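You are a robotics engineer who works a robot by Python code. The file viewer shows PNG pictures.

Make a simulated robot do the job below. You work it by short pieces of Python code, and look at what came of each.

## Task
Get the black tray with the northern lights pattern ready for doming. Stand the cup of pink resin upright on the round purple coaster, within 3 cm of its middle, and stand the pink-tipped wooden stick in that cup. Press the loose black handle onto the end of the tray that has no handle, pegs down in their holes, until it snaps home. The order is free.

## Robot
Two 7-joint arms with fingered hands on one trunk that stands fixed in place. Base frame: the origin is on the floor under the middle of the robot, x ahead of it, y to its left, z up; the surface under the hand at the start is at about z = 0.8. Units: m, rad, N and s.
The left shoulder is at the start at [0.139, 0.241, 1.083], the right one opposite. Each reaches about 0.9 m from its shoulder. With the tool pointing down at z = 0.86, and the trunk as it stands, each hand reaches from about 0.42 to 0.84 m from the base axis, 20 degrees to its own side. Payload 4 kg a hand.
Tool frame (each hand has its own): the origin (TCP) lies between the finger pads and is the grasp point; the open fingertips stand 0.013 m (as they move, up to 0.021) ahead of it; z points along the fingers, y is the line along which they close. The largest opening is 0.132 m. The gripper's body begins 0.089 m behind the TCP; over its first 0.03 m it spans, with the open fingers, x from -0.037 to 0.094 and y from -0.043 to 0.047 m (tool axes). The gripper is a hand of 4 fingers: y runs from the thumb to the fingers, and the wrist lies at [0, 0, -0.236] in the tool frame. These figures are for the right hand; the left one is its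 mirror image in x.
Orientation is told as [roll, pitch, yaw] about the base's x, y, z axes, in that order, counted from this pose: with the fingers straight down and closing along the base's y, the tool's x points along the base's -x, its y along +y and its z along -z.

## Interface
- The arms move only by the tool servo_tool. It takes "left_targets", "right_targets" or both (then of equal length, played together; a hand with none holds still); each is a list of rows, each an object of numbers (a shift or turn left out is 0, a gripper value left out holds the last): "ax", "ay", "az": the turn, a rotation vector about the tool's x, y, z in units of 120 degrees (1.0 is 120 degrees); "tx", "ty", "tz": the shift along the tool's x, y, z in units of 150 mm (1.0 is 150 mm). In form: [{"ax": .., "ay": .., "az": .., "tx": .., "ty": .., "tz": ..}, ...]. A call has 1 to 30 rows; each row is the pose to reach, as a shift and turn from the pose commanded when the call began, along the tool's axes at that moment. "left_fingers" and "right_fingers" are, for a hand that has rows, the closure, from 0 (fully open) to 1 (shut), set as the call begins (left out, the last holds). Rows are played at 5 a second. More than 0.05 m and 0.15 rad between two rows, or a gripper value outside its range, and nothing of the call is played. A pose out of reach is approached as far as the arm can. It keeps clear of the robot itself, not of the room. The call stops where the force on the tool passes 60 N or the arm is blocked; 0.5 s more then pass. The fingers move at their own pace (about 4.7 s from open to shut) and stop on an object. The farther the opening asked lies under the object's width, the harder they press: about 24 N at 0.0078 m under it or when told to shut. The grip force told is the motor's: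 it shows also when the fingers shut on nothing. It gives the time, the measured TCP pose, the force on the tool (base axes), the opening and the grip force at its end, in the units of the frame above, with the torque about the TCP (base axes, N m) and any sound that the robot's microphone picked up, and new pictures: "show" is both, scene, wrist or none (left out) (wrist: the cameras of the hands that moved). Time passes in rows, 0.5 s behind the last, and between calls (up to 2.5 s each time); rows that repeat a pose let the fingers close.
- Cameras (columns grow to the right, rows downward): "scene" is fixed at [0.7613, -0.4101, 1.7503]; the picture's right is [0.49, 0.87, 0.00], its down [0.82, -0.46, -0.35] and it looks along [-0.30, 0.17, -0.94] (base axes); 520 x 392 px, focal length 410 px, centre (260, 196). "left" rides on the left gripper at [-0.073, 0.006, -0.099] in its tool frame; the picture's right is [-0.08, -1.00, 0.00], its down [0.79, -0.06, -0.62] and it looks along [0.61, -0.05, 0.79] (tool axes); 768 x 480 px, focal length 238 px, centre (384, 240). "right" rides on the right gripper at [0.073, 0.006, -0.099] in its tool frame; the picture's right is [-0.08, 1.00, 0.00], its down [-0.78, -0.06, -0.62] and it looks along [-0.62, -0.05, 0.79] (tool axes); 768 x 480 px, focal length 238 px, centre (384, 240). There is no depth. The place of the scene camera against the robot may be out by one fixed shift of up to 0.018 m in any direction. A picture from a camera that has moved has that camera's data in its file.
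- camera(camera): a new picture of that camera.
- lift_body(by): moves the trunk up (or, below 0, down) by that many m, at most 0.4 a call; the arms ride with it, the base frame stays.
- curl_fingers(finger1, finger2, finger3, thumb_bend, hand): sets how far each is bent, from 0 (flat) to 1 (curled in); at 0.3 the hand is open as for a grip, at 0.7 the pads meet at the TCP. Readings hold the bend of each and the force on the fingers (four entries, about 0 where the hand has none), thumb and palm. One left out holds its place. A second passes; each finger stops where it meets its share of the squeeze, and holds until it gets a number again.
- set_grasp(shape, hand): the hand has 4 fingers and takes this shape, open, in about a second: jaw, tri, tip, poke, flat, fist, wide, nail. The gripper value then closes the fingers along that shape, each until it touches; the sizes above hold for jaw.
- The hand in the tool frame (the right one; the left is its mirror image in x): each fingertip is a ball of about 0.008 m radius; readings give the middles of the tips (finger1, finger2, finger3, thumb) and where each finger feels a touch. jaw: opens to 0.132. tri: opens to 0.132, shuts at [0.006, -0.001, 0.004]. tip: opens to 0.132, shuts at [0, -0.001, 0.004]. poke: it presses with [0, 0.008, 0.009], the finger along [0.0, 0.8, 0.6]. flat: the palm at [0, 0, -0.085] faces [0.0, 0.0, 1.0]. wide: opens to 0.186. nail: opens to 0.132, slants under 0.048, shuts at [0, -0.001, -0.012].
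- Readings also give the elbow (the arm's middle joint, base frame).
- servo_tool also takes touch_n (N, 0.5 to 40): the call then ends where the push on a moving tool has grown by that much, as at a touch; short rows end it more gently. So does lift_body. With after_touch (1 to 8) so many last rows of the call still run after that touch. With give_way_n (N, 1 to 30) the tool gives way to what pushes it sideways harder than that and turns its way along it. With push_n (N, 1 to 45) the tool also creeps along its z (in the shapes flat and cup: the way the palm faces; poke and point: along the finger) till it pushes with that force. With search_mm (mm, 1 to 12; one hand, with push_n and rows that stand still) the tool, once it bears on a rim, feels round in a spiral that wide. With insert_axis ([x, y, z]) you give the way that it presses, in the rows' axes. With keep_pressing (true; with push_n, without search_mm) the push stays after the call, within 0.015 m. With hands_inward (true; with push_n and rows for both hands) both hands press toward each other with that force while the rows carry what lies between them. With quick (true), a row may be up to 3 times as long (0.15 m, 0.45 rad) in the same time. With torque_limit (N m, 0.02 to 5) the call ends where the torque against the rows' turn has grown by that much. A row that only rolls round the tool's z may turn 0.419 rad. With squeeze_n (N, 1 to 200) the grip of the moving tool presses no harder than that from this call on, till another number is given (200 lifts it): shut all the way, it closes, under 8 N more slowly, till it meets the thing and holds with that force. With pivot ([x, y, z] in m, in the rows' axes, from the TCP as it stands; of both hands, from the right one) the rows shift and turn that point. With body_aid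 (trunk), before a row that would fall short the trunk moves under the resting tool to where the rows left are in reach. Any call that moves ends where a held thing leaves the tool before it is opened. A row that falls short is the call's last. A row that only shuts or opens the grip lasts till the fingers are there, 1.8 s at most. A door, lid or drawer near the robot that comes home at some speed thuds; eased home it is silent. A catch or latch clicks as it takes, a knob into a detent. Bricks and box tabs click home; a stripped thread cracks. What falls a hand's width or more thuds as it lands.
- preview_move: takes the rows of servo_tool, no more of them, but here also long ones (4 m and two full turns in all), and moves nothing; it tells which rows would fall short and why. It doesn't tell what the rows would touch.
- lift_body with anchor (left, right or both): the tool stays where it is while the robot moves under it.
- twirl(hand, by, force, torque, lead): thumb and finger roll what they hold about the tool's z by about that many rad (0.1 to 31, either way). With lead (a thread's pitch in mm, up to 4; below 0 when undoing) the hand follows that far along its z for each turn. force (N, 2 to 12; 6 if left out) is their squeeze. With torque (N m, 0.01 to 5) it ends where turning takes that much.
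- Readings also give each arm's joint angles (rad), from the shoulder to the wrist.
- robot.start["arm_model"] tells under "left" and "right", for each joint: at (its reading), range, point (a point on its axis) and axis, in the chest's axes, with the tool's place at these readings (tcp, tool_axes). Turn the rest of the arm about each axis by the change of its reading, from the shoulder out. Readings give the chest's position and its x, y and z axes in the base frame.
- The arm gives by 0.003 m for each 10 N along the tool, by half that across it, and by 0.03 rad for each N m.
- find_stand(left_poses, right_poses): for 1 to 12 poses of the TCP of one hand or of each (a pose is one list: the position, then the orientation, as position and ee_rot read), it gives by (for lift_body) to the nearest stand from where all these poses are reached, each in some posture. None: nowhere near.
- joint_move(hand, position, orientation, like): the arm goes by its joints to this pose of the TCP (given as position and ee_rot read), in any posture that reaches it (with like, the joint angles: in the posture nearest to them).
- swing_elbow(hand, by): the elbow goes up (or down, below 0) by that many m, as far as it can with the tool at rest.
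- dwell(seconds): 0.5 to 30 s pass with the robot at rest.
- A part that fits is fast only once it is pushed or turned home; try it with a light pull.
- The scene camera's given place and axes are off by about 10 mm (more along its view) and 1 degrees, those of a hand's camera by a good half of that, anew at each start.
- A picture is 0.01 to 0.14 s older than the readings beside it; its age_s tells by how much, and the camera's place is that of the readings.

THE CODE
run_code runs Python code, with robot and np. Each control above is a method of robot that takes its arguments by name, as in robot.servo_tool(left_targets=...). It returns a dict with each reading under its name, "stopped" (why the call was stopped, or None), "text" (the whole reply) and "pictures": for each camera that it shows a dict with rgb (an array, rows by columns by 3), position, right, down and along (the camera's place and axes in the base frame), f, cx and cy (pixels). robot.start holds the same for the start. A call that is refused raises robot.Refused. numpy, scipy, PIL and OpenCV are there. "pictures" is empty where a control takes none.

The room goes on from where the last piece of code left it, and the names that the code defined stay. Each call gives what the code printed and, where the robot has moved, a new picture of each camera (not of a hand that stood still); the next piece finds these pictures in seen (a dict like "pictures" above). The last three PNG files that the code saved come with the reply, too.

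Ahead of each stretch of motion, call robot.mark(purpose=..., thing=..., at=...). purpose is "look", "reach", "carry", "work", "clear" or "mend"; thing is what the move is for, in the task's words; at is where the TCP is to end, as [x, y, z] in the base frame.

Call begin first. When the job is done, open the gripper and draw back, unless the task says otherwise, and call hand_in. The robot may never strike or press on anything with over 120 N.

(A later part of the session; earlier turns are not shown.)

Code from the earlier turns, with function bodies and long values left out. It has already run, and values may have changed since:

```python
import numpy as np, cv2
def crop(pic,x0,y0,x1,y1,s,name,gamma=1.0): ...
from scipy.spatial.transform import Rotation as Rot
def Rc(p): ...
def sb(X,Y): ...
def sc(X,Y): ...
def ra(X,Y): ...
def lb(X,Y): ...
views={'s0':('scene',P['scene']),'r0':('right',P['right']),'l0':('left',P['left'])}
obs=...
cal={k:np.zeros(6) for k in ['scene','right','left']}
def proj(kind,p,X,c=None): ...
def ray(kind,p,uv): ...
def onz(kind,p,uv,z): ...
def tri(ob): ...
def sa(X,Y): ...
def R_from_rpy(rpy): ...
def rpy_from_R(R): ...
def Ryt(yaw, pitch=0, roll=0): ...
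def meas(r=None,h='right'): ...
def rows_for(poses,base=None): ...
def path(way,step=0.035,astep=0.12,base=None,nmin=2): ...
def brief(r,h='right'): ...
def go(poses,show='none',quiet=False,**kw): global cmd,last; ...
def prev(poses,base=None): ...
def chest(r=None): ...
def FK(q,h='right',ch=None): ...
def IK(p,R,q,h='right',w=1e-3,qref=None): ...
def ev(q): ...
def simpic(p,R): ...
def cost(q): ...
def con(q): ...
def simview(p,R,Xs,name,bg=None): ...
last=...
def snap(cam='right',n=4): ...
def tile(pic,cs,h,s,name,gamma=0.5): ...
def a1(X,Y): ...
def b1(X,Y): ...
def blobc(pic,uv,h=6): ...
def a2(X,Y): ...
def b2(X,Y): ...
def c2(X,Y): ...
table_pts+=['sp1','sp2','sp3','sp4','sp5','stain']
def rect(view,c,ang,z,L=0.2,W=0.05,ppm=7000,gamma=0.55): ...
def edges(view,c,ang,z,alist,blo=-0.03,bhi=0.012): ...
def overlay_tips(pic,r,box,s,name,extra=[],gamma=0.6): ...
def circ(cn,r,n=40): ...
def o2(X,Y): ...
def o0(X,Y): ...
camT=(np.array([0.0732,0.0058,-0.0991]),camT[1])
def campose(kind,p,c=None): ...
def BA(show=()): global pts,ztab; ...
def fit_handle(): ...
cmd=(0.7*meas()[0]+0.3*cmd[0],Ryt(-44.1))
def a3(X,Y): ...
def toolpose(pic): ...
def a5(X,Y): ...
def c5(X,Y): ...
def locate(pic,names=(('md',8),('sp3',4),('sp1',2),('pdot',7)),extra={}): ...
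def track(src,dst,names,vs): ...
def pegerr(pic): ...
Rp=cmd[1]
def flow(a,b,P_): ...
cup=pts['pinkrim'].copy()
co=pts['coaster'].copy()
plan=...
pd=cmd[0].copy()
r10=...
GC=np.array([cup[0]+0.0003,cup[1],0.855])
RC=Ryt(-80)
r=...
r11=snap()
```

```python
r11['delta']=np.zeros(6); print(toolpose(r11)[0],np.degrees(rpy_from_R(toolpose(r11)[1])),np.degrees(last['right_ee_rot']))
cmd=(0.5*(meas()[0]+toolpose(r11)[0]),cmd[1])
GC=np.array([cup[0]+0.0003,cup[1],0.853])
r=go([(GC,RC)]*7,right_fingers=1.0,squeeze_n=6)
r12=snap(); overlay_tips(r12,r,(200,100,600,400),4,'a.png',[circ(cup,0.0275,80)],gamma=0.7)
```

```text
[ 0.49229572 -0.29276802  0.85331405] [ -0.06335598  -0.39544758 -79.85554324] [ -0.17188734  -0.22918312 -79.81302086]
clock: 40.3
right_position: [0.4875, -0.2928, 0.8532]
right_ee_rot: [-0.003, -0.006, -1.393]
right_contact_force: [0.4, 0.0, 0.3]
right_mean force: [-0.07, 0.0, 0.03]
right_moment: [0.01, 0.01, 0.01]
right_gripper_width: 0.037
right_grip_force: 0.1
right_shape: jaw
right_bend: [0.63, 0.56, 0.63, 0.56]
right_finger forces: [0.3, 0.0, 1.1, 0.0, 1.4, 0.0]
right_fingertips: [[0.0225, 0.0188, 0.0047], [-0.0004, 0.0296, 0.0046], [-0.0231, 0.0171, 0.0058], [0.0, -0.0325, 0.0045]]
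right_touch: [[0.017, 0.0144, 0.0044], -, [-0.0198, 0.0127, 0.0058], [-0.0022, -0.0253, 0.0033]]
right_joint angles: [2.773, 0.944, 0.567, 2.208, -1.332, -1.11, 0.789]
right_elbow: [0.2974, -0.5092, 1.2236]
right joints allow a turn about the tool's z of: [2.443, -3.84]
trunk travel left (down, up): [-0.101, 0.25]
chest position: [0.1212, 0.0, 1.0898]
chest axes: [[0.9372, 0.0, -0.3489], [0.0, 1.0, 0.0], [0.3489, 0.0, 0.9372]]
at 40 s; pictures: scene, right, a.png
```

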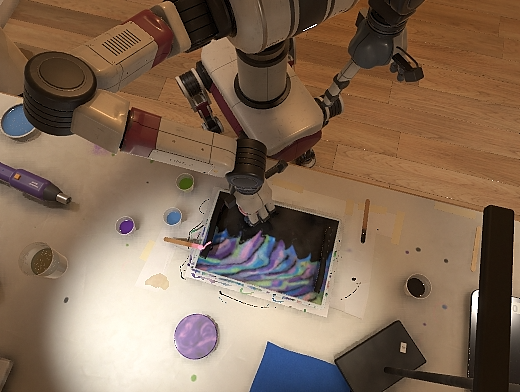

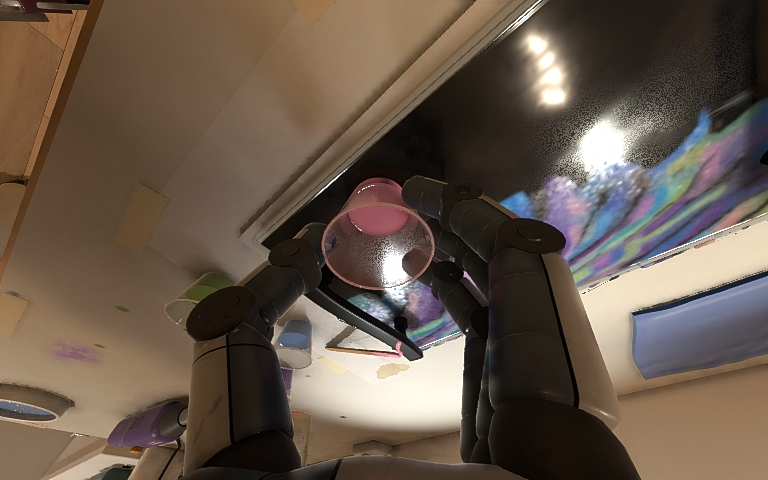

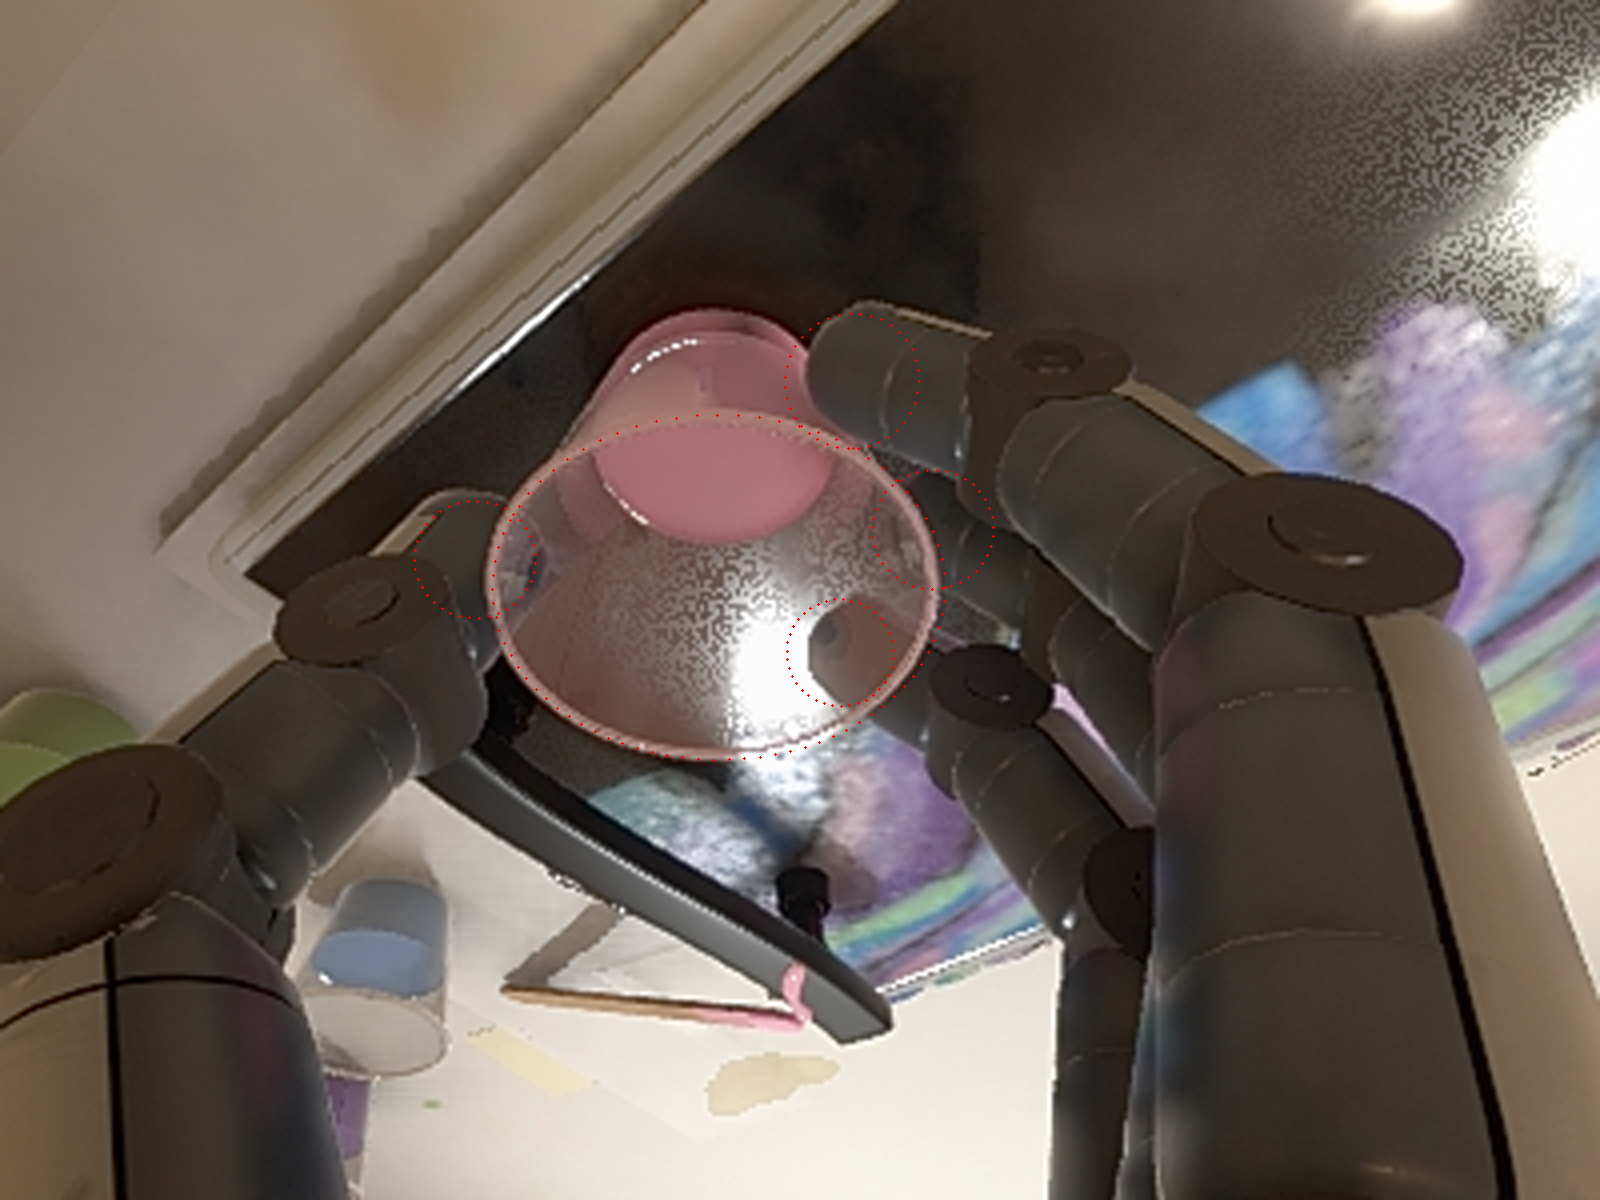

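```python
r=robot.dwell(seconds=0.5); last=r
print(r['right_grip_force'],r['right_finger forces'],r['right_fingertips'],r.get('right_touch'))
if r['right_finger forces'][4]>3:
    RK=Ryt(-110); K=np.array([co[0],co[1],0.844])
    robot.mark(purpose='carry',thing='cup of pink resin',at=K.tolist())
    pp=path([(GC+[0.002,-0.002,0.03],RC),([0.585,-0.41,0.908],Ryt(-95)),(K+[-0.004,0.005,0.035],RK),(K+[0,0,0.008],RK)],step=0.026)
    print(len(pp)); r=go(pp)
    r13=snap(); overlay_tips(r13,r,(200,60,600,360),4,'a.png',[circ(co,0.048,120)],gamma=0.8)
```

```text
4.4 [0.8, 1.0, 2.0, 0.0, 3.7, 0.0] [[0.0228, 0.0183, 0.005], [-0.0001, 0.0291, 0.0046], [-0.0226, 0.0172, 0.0048], [0.0, -0.0325, 0.0045]] [[0.0181, 0.0139, 0.0036], [0.0013, 0.0216, 0.0047], [-0.0186, 0.0112, 0.0041], [-0.0009, -0.0247, 0.002]]
17
clock: 44.7
right_position: [0.679, -0.5374, 0.8529]
right_ee_rot: [-0.001, -0.002, -1.914]
right_contact_force: [0.1, 0.0, -0.7]
right_moment: [-0.01, 0.0, 0.02]
right_gripper_width: 0.0359
right_grip_force: 6.2
right_shape: jaw
right_bend: [0.64, 0.57, 0.64, 0.56]
right_finger forces: [1.5, 1.6, 2.2, 0.0, 5.4, 0.0]
right_fingertips: [[0.0228, 0.0183, 0.005], [-0.0001, 0.0291, 0.0046], [-0.0227, 0.0179, 0.0052], [0.0006, -0.0321, 0.0036]]
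right_touch: [[0.0184, 0.0142, 0.0038], [0.0009, 0.0219, 0.0041], [-0.0195, 0.0125, 0.0046], [-0.0012, -0.0236, 0.0023]]
right_joint angles: [2.3, 0.859, 0.78, 0.942, -1.068, -1.333, 0.269]
right_elbow: [0.3686, -0.4848, 1.1483]
right joints allow a turn about the tool's z of: [2.793, -3.316]
trunk travel left (down, up): [-0.101, 0.25]
chest position: [0.121, 0.0001, 1.0901]
chest axes: [[0.9376, 0.0, -0.3478], [0.0, 1.0, -0.0001], [0.3478, 0.0001, 0.9376]]
at 45 s; pictures: scene, right, a.png
```

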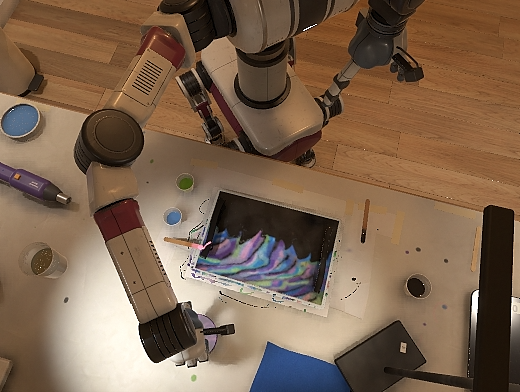

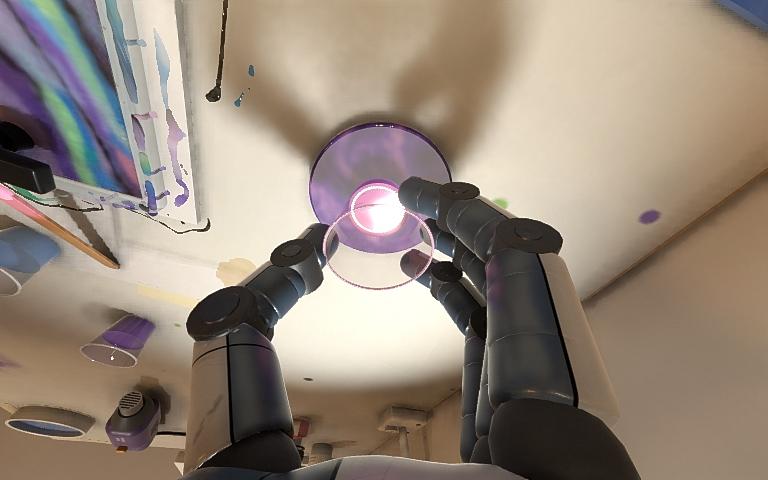

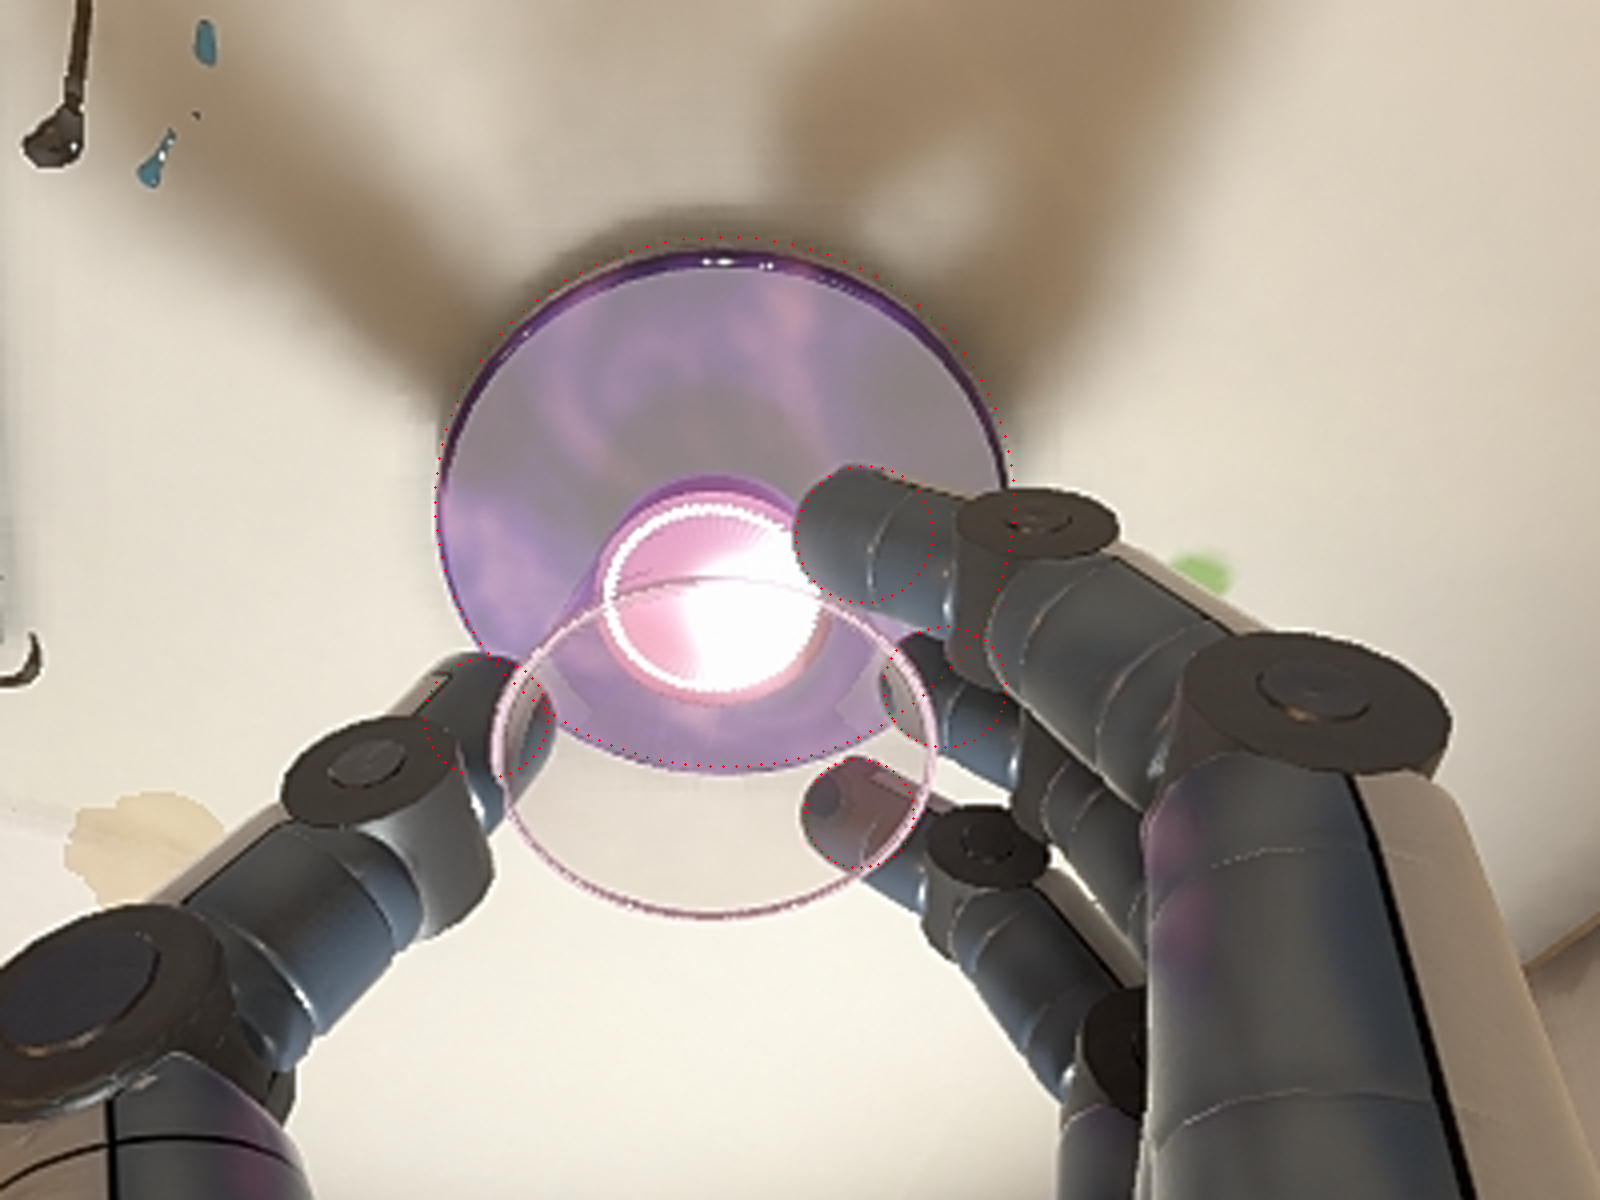

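```python
views['r13']=('right',r13)
pp=[(np.r_[K[:2],z],RK) for z in (0.8495,0.8475,0.846,0.8445,0.843,0.8415)]
r=go(pp,touch_n=2.0)
r14=snap(); views['r14']=('right',r14)
crop(r14,0,120,240,340,6,'a.png',0.8)
crop(r11,300,310,440,390,10,'b.png',0.8)
crop(r10,300,280,440,360,10,'c.png',0.8)
```

```text
clock: 46.3
right_position: [0.6778, -0.5365, 0.8458]
right_ee_rot: [-0.001, -0.002, -1.914]
right_contact_force: [0.4, -0.2, 0.2]
right_moment: [-0.01, 0.0, -0.02]
right_gripper_width: 0.0357
right_grip_force: 5.7
right_shape: jaw
right_bend: [0.64, 0.58, 0.64, 0.56]
right_finger forces: [1.5, 2.0, 2.5, 0.1, 5.5, 0.1]
right_fingertips: [[0.0228, 0.0183, 0.005], [-0.0001, 0.0291, 0.0046], [-0.0223, 0.0172, 0.0061], [0.0006, -0.0321, 0.0036]]
right_touch: [[0.0176, 0.0142, 0.0041], [0.0013, 0.0221, 0.0044], [-0.0189, 0.0115, 0.0053], [-0.0004, -0.0249, 0.0013]]
right_joint angles: [2.29, 0.859, 0.775, 0.946, -1.066, -1.318, 0.271]
right_elbow: [0.3714, -0.4871, 1.1488]
right joints allow a turn about the tool's z of: [2.793, -3.316]
trunk travel left (down, up): [-0.1, 0.251]
chest position: [0.1209, 0.0, 1.0901]
chest axes: [[0.9376, 0.0, -0.3478], [0.0, 1.0, 0.0], [0.3478, 0.0, 0.9376]]
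stopped in row 6 (right hand): the force on the tool changed by as much as was asked; the commanded pose now lies on the row's line, as far along as the tool got
at 46 s; pictures: scene, right, a.png, b.png, c.png
```

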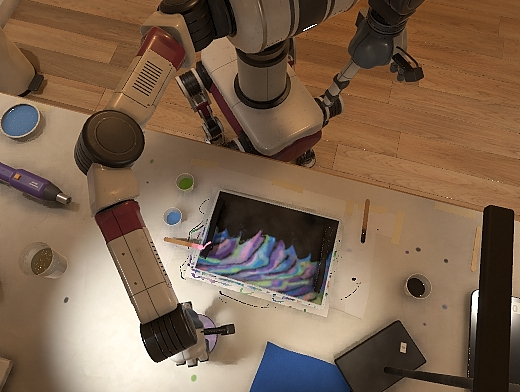

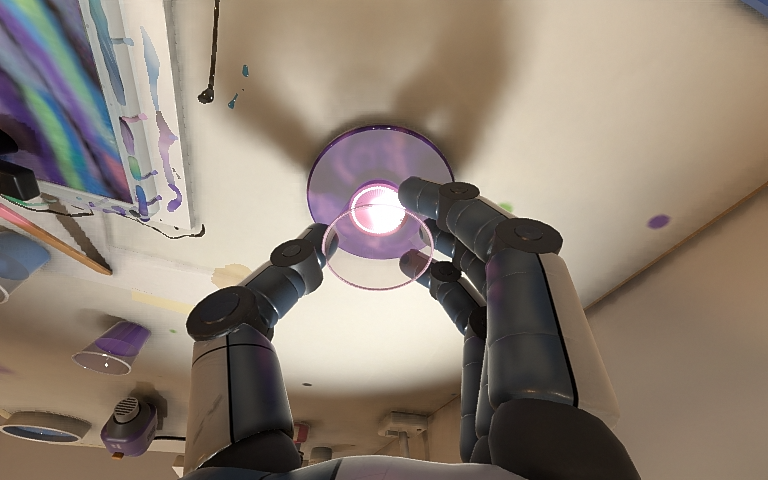

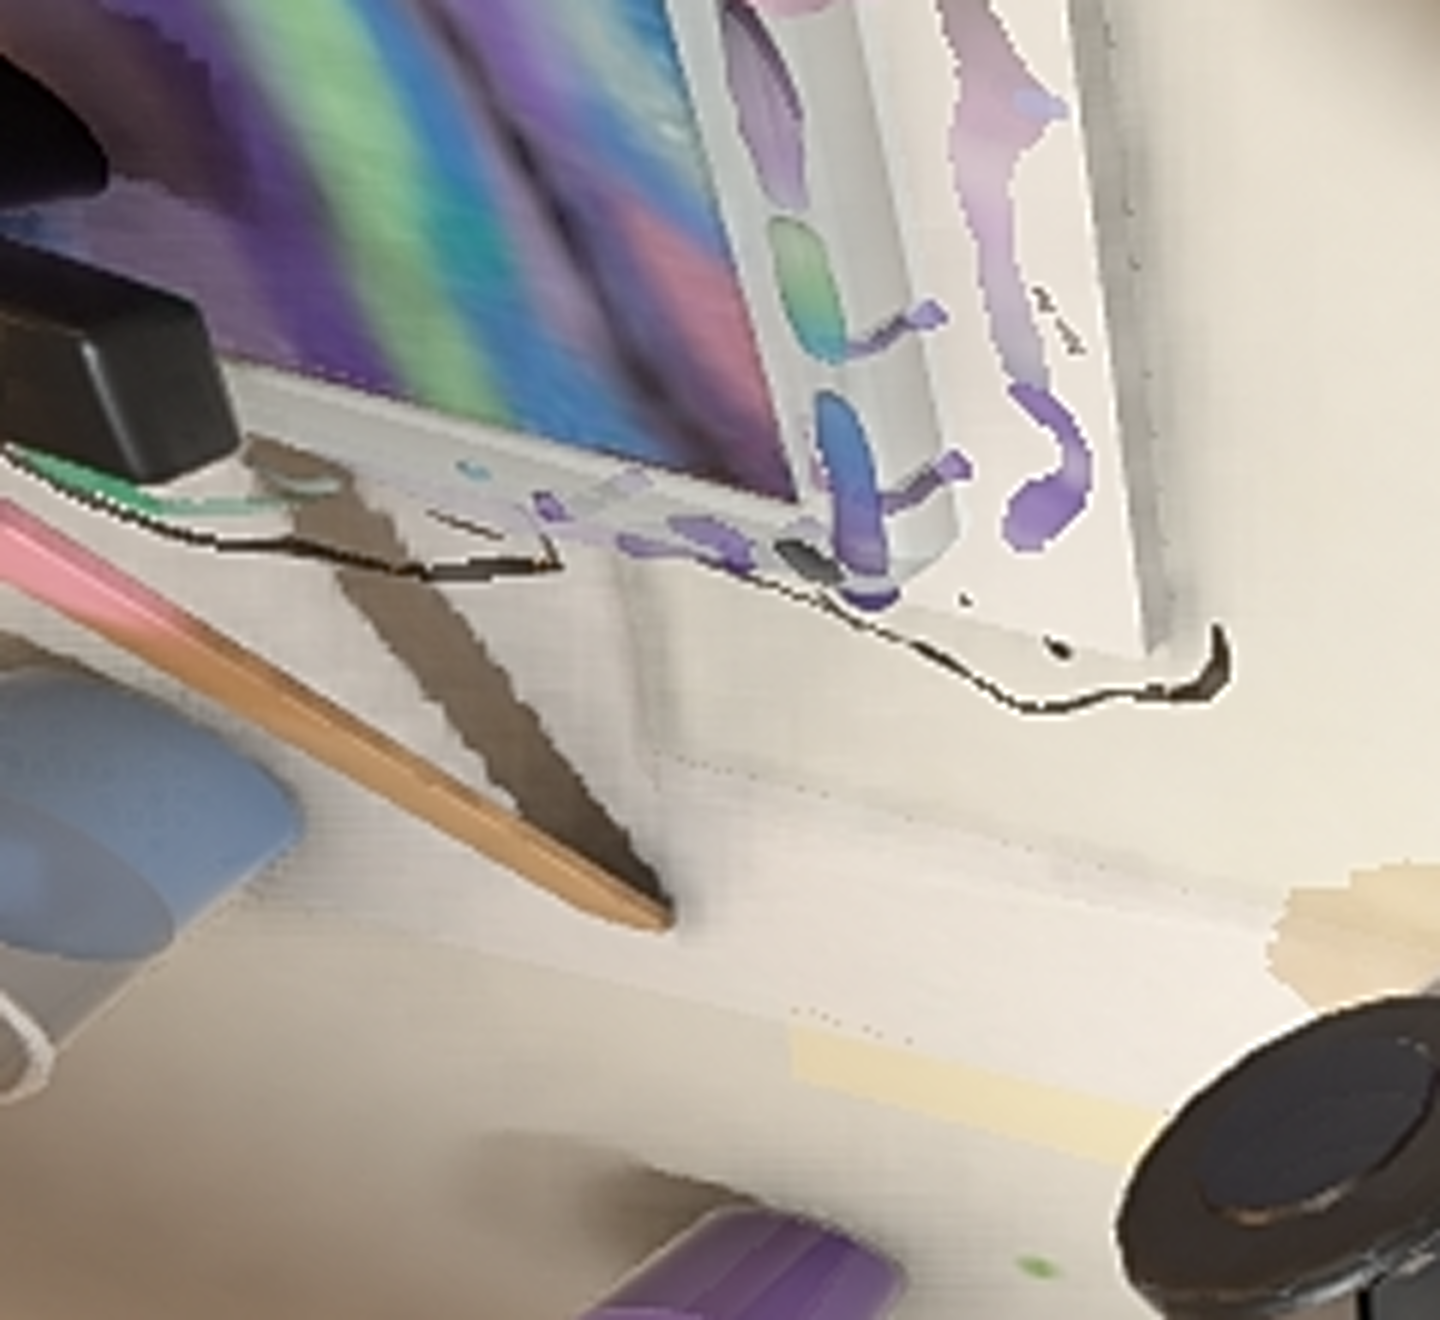

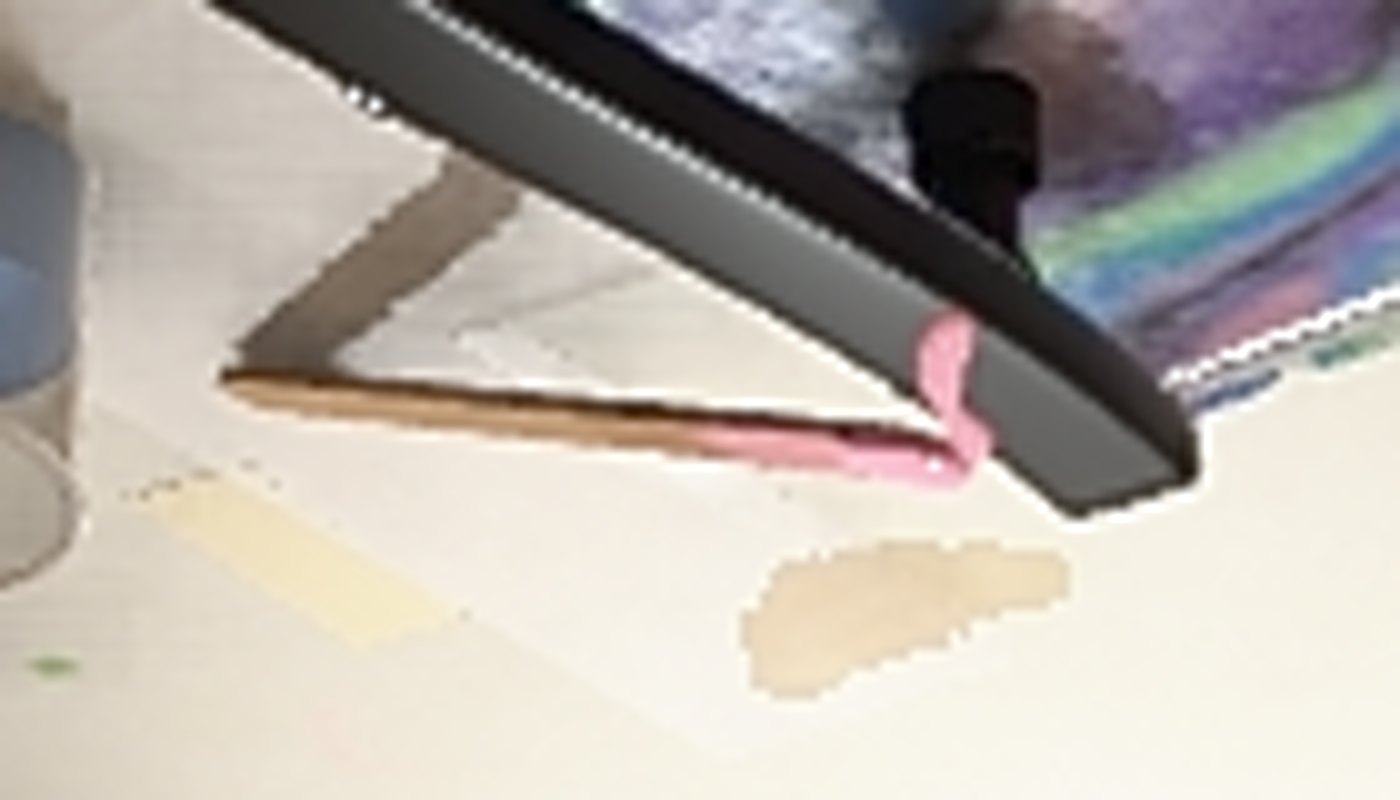

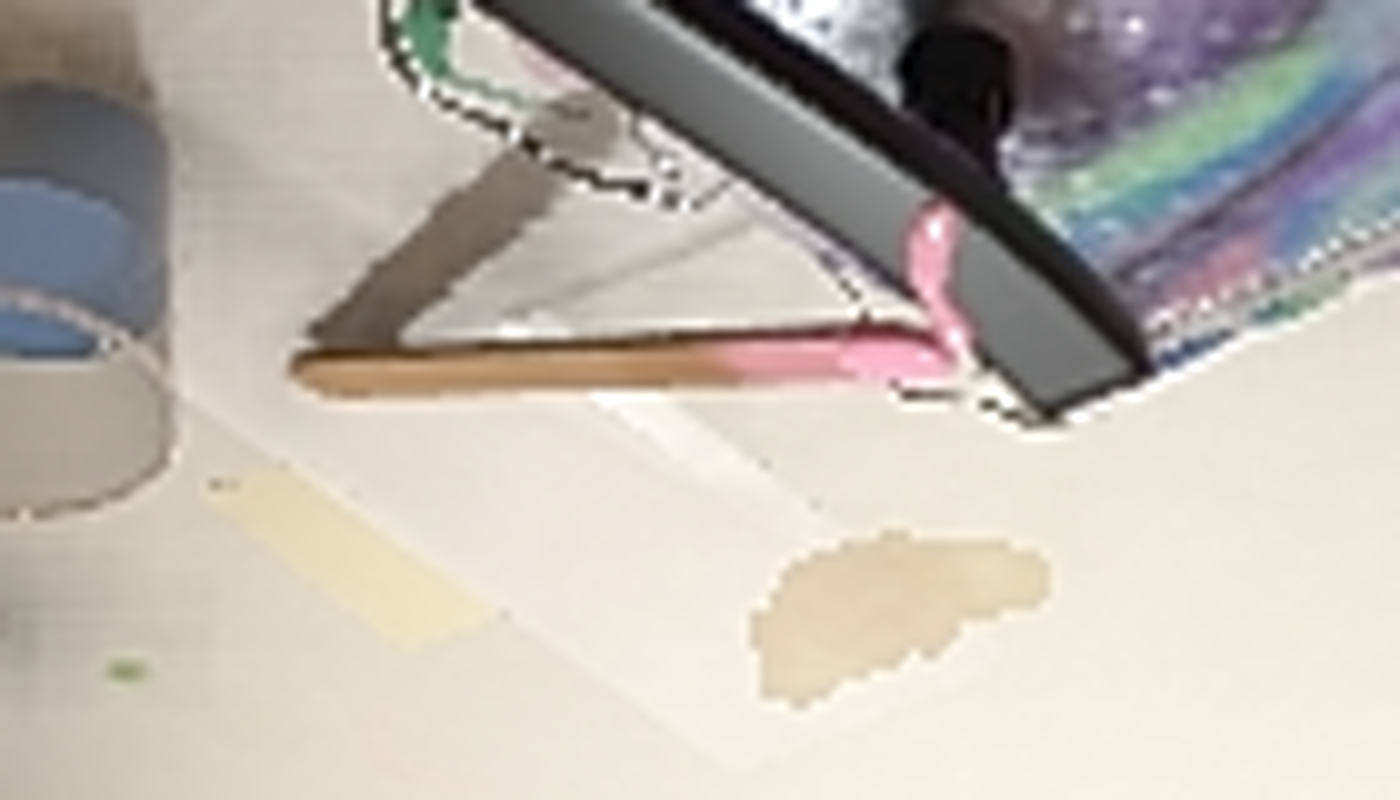

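```python
views['r11']=('right',r11)
def a14(X,Y): return (X/6,120+Y/6)
def b11(X,Y): return (300+X/10,310+Y/10)
def c10(X,Y): return (300+X/10,280+Y/10)
obs['slo']={'r14':a14(672,921),'r11':b11(222,381),'r10':c10(291,367)}
obs['shi']={'r11':b11(971,462),'r10':c10(957,362),'r1':b1(418,1168),'r2':c2(168,1006),'r0':ra(712,833)}
obs['gdot'].update(r14=a14(1038,1267),r11=b11(54,666),r10=c10(126,670))
obs['stain'].update(r11=b11(1071,577),r10=c10(1051,578))
obs['tape']={'r14':a14(792,1030),'r11':b11(222,478),'r10':c10(281,468)}; table_pts.append('tape')
obs['ddot2'].update(r10=blobc(r10,(344,392),6),r11=blobc(r11,(341,417),6),r14=blobc(r14,(307,384),7))
obs['pdot2'].update(r14=blobc(r14,(659,222),16))
obs['bluerim']['r10']=(200+391/4,60+1039/4)
obs['purprim'].update(r10=(200+331/4,60+1215/4))
del views['r13']
BA(['slo','shi','bluerim','purprim','greenrim','drip'])
print('blue rim r',[np.linalg.norm(onz(*views['r10'],(200+X/4,60+1039/4),pts['bluerim'][2])-pts['bluerim']) for X in (312,471)])
def onx_tool(uv,x):
    o=camT[0]+camT[1]@cal['right'][:3]; R=camT[1]@Rot.from_rotvec(cal['right'][3:]).as_matrix()
    d=R@np.array([(uv[0]-384)/238.2,(uv[1]-240)/238.2,1]); return o+d*(x-o[0])/d[0]
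for nm,L in [('open37',[((300,251),.010),((279,257),.010),((226,310),.012),((195,322),.012),((476,190),.023+.009),((497,190),.032),((547,237),.023+.011),((582,240),.034)]),('open12',[((323,247),.010),((306,252),.010),((257,300),.012),((224,312),.012),((447,190),.032),((515,232),.034)])]:
    print(nm,[onx_tool(*a).round(4).tolist() for a in L])
sd_=pts['shi']-pts['slo']; print(np.linalg.norm(sd_),np.degrees(np.arctan2(sd_[1],sd_[0])),np.degrees(np.arcsin(sd_[2]/np.linalg.norm(sd_))))
```

```text
r0 [-0.      0.0002 -0.0002 -0.0011  0.0004 -0.0009]
r1 [-0.0002 -0.     -0.0001 -0.0006 -0.0002 -0.0014]
r2 [-0.0003 -0.0006 -0.0001 -0.0001  0.0001  0.0003]
r3 [ 0.0003  0.0001 -0.0001 -0.0004 -0.0006  0.0018]
r5 [-0.0002  0.0002  0.0001  0.0002 -0.0001  0.0008]
r10 [ 0.0006  0.0001  0.      0.0005  0.0009 -0.0008]
r14 [-0.0001 -0.0002  0.0002  0.     -0.0003 -0.0001]
r11 [ 0.0001 -0.0001  0.      0.0028  0.0001  0.0004]
scene [-0.0015  0.0049 -0.0136 -0.0039 -0.006   0.0097] [0.0035 0.0051 0.0015 0.0052 0.0034 0.0015]
right [ 0.0008 -0.0024 -0.0013  0.0077  0.009   0.0061] [0.0004 0.0003 0.0007 0.0012 0.0013 0.0013]
left [-0.0001  0.0064 -0.0017  0.0084  0.0045  0.0076] [0.0016 0.0024 0.0021 0.0042 0.003  0.0035]
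ztab 0.8015794804265151 0.0007614467166832411 radii [0.0078048  0.00899793] [-0.   0.2  0.2 -0.2 -0.   0.1  0.1 -0.5 -0.3 -0.6 -0.2  0.4 -0.1 -0.1  0.1 -0.2 -0.   0.3  0.2  0.1  0.2 -0.1  0.2 -0.2  0.2 -0.2 -0. ]
stick_hi [ 0.5218 -0.4322  0.845 ] [0.0005 0.0007 0.0008] {'s0': [-0.2, 1.5], 'r0': [0.0, -0.0], 'l0': [-0.2, -0.8], 'r1': [-0.0, 0.2], 'r2': [-0.3, -0.3]}
greenrim [ 0.3478 -0.3976  0.8372] [0.0007 0.0007 0.0012] {'s0': [-0.4, -0.3], 'r0': [-0.1, 0.5], 'l0': [-0.5, 0.1]}
bluerim [ 0.413  -0.462   0.8361] [0.0006 0.0007 0.0009] {'s0': [-0.2, -0.0], 'r0': [0.0, 0.1], 'l0': [-0.7, 0.2], 'r10': [0.3, 0.3]}
purprim [ 0.3788 -0.5693  0.8363] [0.0007 0.0008 0.001 ] {'s0': [-0.3, 0.5], 'r0': [-0.0, 1.2], 'l0': [-0.5, -0.1], 'r10': [-0.6, -0.0]}
hend [ 0.5356 -0.443   0.8419] [0.0005 0.0007 0.0008] {'s0': [-0.2, -0.9], 'r0': [0.2, 1.1], 'l0': [0.3, 0.5], 'r1': [-0.2, -0.3], 'r2': [0.5, 0.1]}
drip [ 0.5137 -0.4113  0.8422] [0.0006 0.0007 0.001 ] {'s0': [-0.1, -0.2], 'r0': [0.1, -0.6], 'l0': [0.2, -0.2]}
ddot2 [ 0.4595 -0.7617  0.8018] [0.0007 0.0009 0.0008] {'s0': [0.0, -0.3], 'r0': [-0.6, -0.5], 'r1': [0.2, 0.3], 'r2': [-0.2, 0.3], 'r10': [0.8, -2.3], 'r11': [0.5, -1.9], 'r14': [-0.2, 0.1]}
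paper [ 0.8306 -0.1981  0.8018] [0.001  0.0006 0.0009] {'s0': [0.4, 1.2], 'r1': [0.1, -0.4], 'r2': [-0.5, 0.0]}
slo [ 0.4397 -0.5077  0.7993] [0.0006 0.0006 0.0008] {'r14': [-0.1, 0.2], 'r11': [0.2, -0.6], 'r10': [-0.0, 0.2]}
shi [ 0.5213 -0.4334  0.8442] [0.0005 0.0009 0.0008] {'r11': [0.9, 1.0], 'r10': [1.0, -0.1], 'r1': [-0.4, -0.2], 'r2': [0.1, -0.7], 'r0': [-0.6, -0.5]}
blue rim r [np.float64(0.02240226419355399), np.float64(0.022249012024393788)]
open37 [[0.01, -0.0352, -0.0168], [0.01, -0.0437, -0.02], [0.012, -0.0514, -0.0486], [0.012, -0.0597, -0.0527], [0.032, 0.0402, -0.0135], [0.032, 0.0477, -0.0148], [0.034, 0.0481, -0.0476], [0.034, 0.0559, -0.0498]]
open12 [[0.01, -0.0252, -0.015], [0.01, -0.0323, -0.0178], [0.012, -0.0422, -0.045], [0.012, -0.0517, -0.0493], [0.032, 0.0293, -0.0117], [0.034, 0.041, -0.0445]]
0.11917181582711393 42.31000687907219 22.12306134893019
at 46 s; pictures: none, as the robot has not moved
```

```python
robot.mark(purpose='clear',thing='cup of pink resin',at=[float(K[0]),float(K[1]),0.89])
r=robot.set_grasp(shape='tip',hand='right'); last=r; brief(r)
r15=snap(); r15['delta']=r14['delta']
cup2=np.array([0.678,-0.537,0.8565])
overlay_tips(r15,r,(280,110,480,310),6,'a.png',[circ(cup2,0.0275,80)],gamma=1.3)
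```

```text
stopped: None clock 47.2
  position [0.6778, -0.5365, 0.8457]
  ee_rot [-0.001, -0.002, -1.914]
  contact_force [0.4, 0.5, 0.4]
  moment [-0.01, -0.01, 0.02]
  gripper_width 0.132
  grip_force 0.1
  bend [0.05, 0.31, 0.05, 0.32]
  finger forces [0.0, 0.1, 0.0, 0.0, 0.0, 0.0]
  fingertips [[0.0222, 0.0992, -0.0089], [-0.0001, 0.0739, 0.0057], [-0.0227, 0.0982, -0.008], [0.0006, -0.0725, 0.0045]]
  joint angles [2.29, 0.859, 0.777, 0.946, -1.066, -1.318, 0.271]
  elbow [0.3714, -0.4871, 1.1488]
at 47 s; pictures: scene, right, a.png
```

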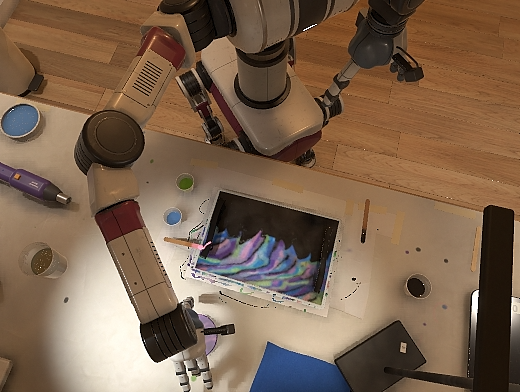

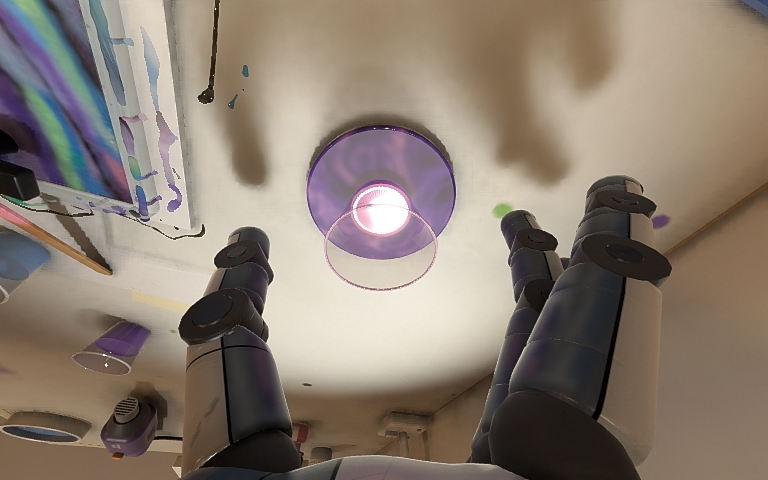

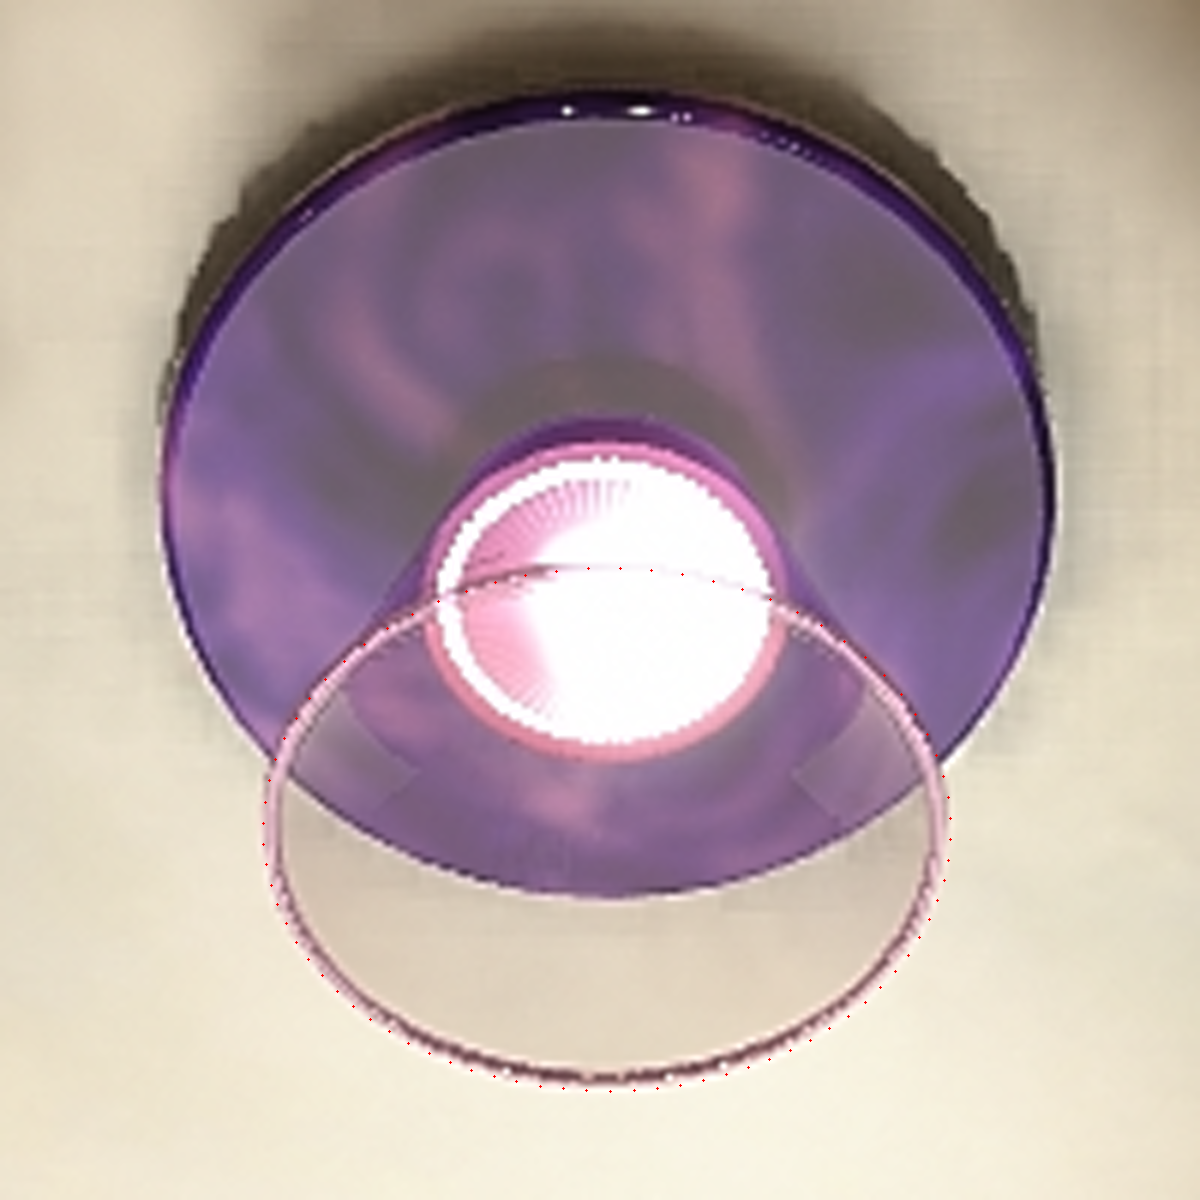

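```python
cup2=np.array([0.678,-0.5365,0.856])
slo=np.array([0.4435,-0.5040,0.8024]); shi=np.array([0.5213,-0.4330,0.8440])
def grasp_pose(s,tau,rho,slo=slo,shi=shi):
    d=(shi-slo)/np.linalg.norm(shi-slo); az=np.degrees(np.arctan2(d[1],d[0]))
    R=Rot.from_rotvec(d*np.radians(rho)).as_matrix()@Ryt(az-180,tau)
    return slo+s*d-R@np.array([0,-0.0005,0.0044]),R
def hand_spheres(op):
    k=(op-0.012)/0.025
    ch=[[([0,-0.009-op/2,0.004],.009),([0,-0.025-0.010*k,-0.015-0.002*k],.0115),([0,-0.042-0.009*k,-0.045-0.004*k],.014),([0,-0.035,-0.09],.014)],
        [([0,0.008+op/2,0.005],.008),([0,0.029+0.011*k,-0.012],.011),([0,0.041+0.007*k,-0.045],.013)]]
    for x in (-.023,.023): ch.append([([x,0.099,-0.009],.008),([x,0.04,-0.09],.013)])
    ch.append([([0.073,0.006,-0.099],.024),([0.0,0,-0.12],.045),([0,0,-0.236],.055)])
    out=[]
    for c_ in ch:
        for (a,ra_),(b,rb) in zip(c_[:-1],c_[1:]):
            for t in np.linspace(0,1,6): out.append(np.r_[np.array(a)*(1-t)+np.array(b)*t,ra_*(1-t)+rb*t])
    return np.array(out)
def cyl_clear(p,R,op,cn,rad):
    Sx=hand_spheres(op); X=p+Sx[:,:3]@R.T
    dr=np.maximum(np.linalg.norm(X[:,:2]-cn[:2],axis=1)-rad,0); dz=np.maximum(X[:,2]-cn[2],0)
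    return (np.hypot(dr,dz)-Sx[:,3]).min(), (X[:,2]-Sx[:,3]).min()-0.8016
for s in (0.042,0.046,0.05):
    for tau in (10,18,25):
        for rho in (0,4):
            p,R=grasp_pose(s,tau,rho); print(s,tau,rho,np.round(cyl_clear(p,R,0.022,pts['bluerim'],0.0225),4),R[:,2].round(2))
```

```text
0.042 10 0 [0.0026 0.0076] [ 0.13  0.12 -0.98]
0.042 10 4 [0.0041 0.0064] [ 0.08  0.17 -0.98]
0.042 18 0 [-0.0003  0.0076] [ 0.23  0.21 -0.95]
0.042 18 4 [0.0014 0.0064] [ 0.18  0.26 -0.95]
0.042 25 0 [-0.0029  0.0076] [ 0.31  0.28 -0.91]
0.042 25 4 [-0.001   0.0042] [ 0.26  0.34 -0.9 ]
0.046 10 0 [0.006  0.0091] [ 0.13  0.12 -0.98]
0.046 10 4 [0.0074 0.0078] [ 0.08  0.17 -0.98]
0.046 18 0 [0.003  0.0091] [ 0.23  0.21 -0.95]
0.046 18 4 [0.0045 0.0079] [ 0.18  0.26 -0.95]
0.046 25 0 [0.0003 0.0091] [ 0.31  0.28 -0.91]
0.046 25 4 [0.002  0.0056] [ 0.26  0.34 -0.9 ]
0.05 10 0 [0.0095 0.0106] [ 0.13  0.12 -0.98]
0.05 10 4 [0.0108 0.0093] [ 0.08  0.17 -0.98]
0.05 18 0 [0.0064 0.0105] [ 0.23  0.21 -0.95]
0.05 18 4 [0.0078 0.0093] [ 0.18  0.26 -0.95]
0.05 25 0 [0.0036 0.0105] [ 0.31  0.28 -0.91]
0.05 25 4 [0.0052 0.0071] [ 0.26  0.34 -0.9 ]
at 47 s; pictures: none, as the robot has not moved
```

```python
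GS,RS=grasp_pose(0.048,18,4)
us=np.array([0.7396,0.673,0])
cmd=(np.array([K[0],K[1],0.8458])*0.5+0.5*toolpose(r14)[0],RK); print(cmd[0])
pp=path([(cmd[0]+[-0.003,0,0.04],RK),([0.57,-0.505,0.895],Ryt(-126,8)),(GS+0.006*us+[0,0,0.028],RS)],step=0.028)
print(len(pp),GS)
r=prev(pp+[(GS,RS)])
if 'fall short: row' not in r['text']:
    robot.mark(purpose='reach',thing='pink-tipped wooden stick',at=GS.tolist())
    r=go(pp,right_fingers=0.83,squeeze_n=10)
    r16=snap(); views['r16']=('right',r16)
    line=slo+np.linspace(0,1,30)[:,None]*(shi-slo)
    overlay_tips(r16,r,(200,40,520,360),5,'a.png',[line,circ(pts['bluerim'],0.0223,60)],gamma=0.9)
```

```text
[ 0.67835426 -0.5369249   0.84551165]
12 [ 0.4760271  -0.47540588  0.82417485]
every row is in reach
right fingertips at the last pose, as now bent (base frame): [[0.559, -0.534, 0.834], [0.528, -0.526, 0.814], [0.527, -0.563, 0.819], [0.427, -0.422, 0.824]]
clock: 50.1
right_position: [0.4809, -0.4717, 0.8517]
right_ee_rot: [-0.066, 0.31, -2.395]
right_contact_force: [-0.6, -0.3, 0.4]
right_moment: [-0.03, 0.02, 0.04]
right_gripper_width: 0.0227
right_grip_force: 0.0
right_shape: tip
right_bend: [0.0, 0.63, 0.01, 0.63]
right_finger forces: [0.2, 0.1, 0.0, 0.0, 0.0, 0.1]
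right_fingertips: [[0.0239, 0.1031, -0.012], [0.0001, 0.0191, 0.0062], [-0.023, 0.102, -0.0123], [0.0001, -0.0219, 0.003]]
right_joint angles: [2.594, 1.731, 0.965, 1.965, -1.436, -1.419, 1.068]
right_elbow: [0.1272, -0.5863, 1.0485]
right joints allow a turn about the tool's z of: [1.92, -4.014]
trunk travel left (down, up): [-0.1, 0.251]
chest position: [0.1205, -0.0001, 1.0902]
chest axes: [[0.9381, 0.0, -0.3463], [0.0, 1.0, 0.0], [0.3463, 0.0, 0.9381]]
at 50 s; pictures: scene, right, a.png
```

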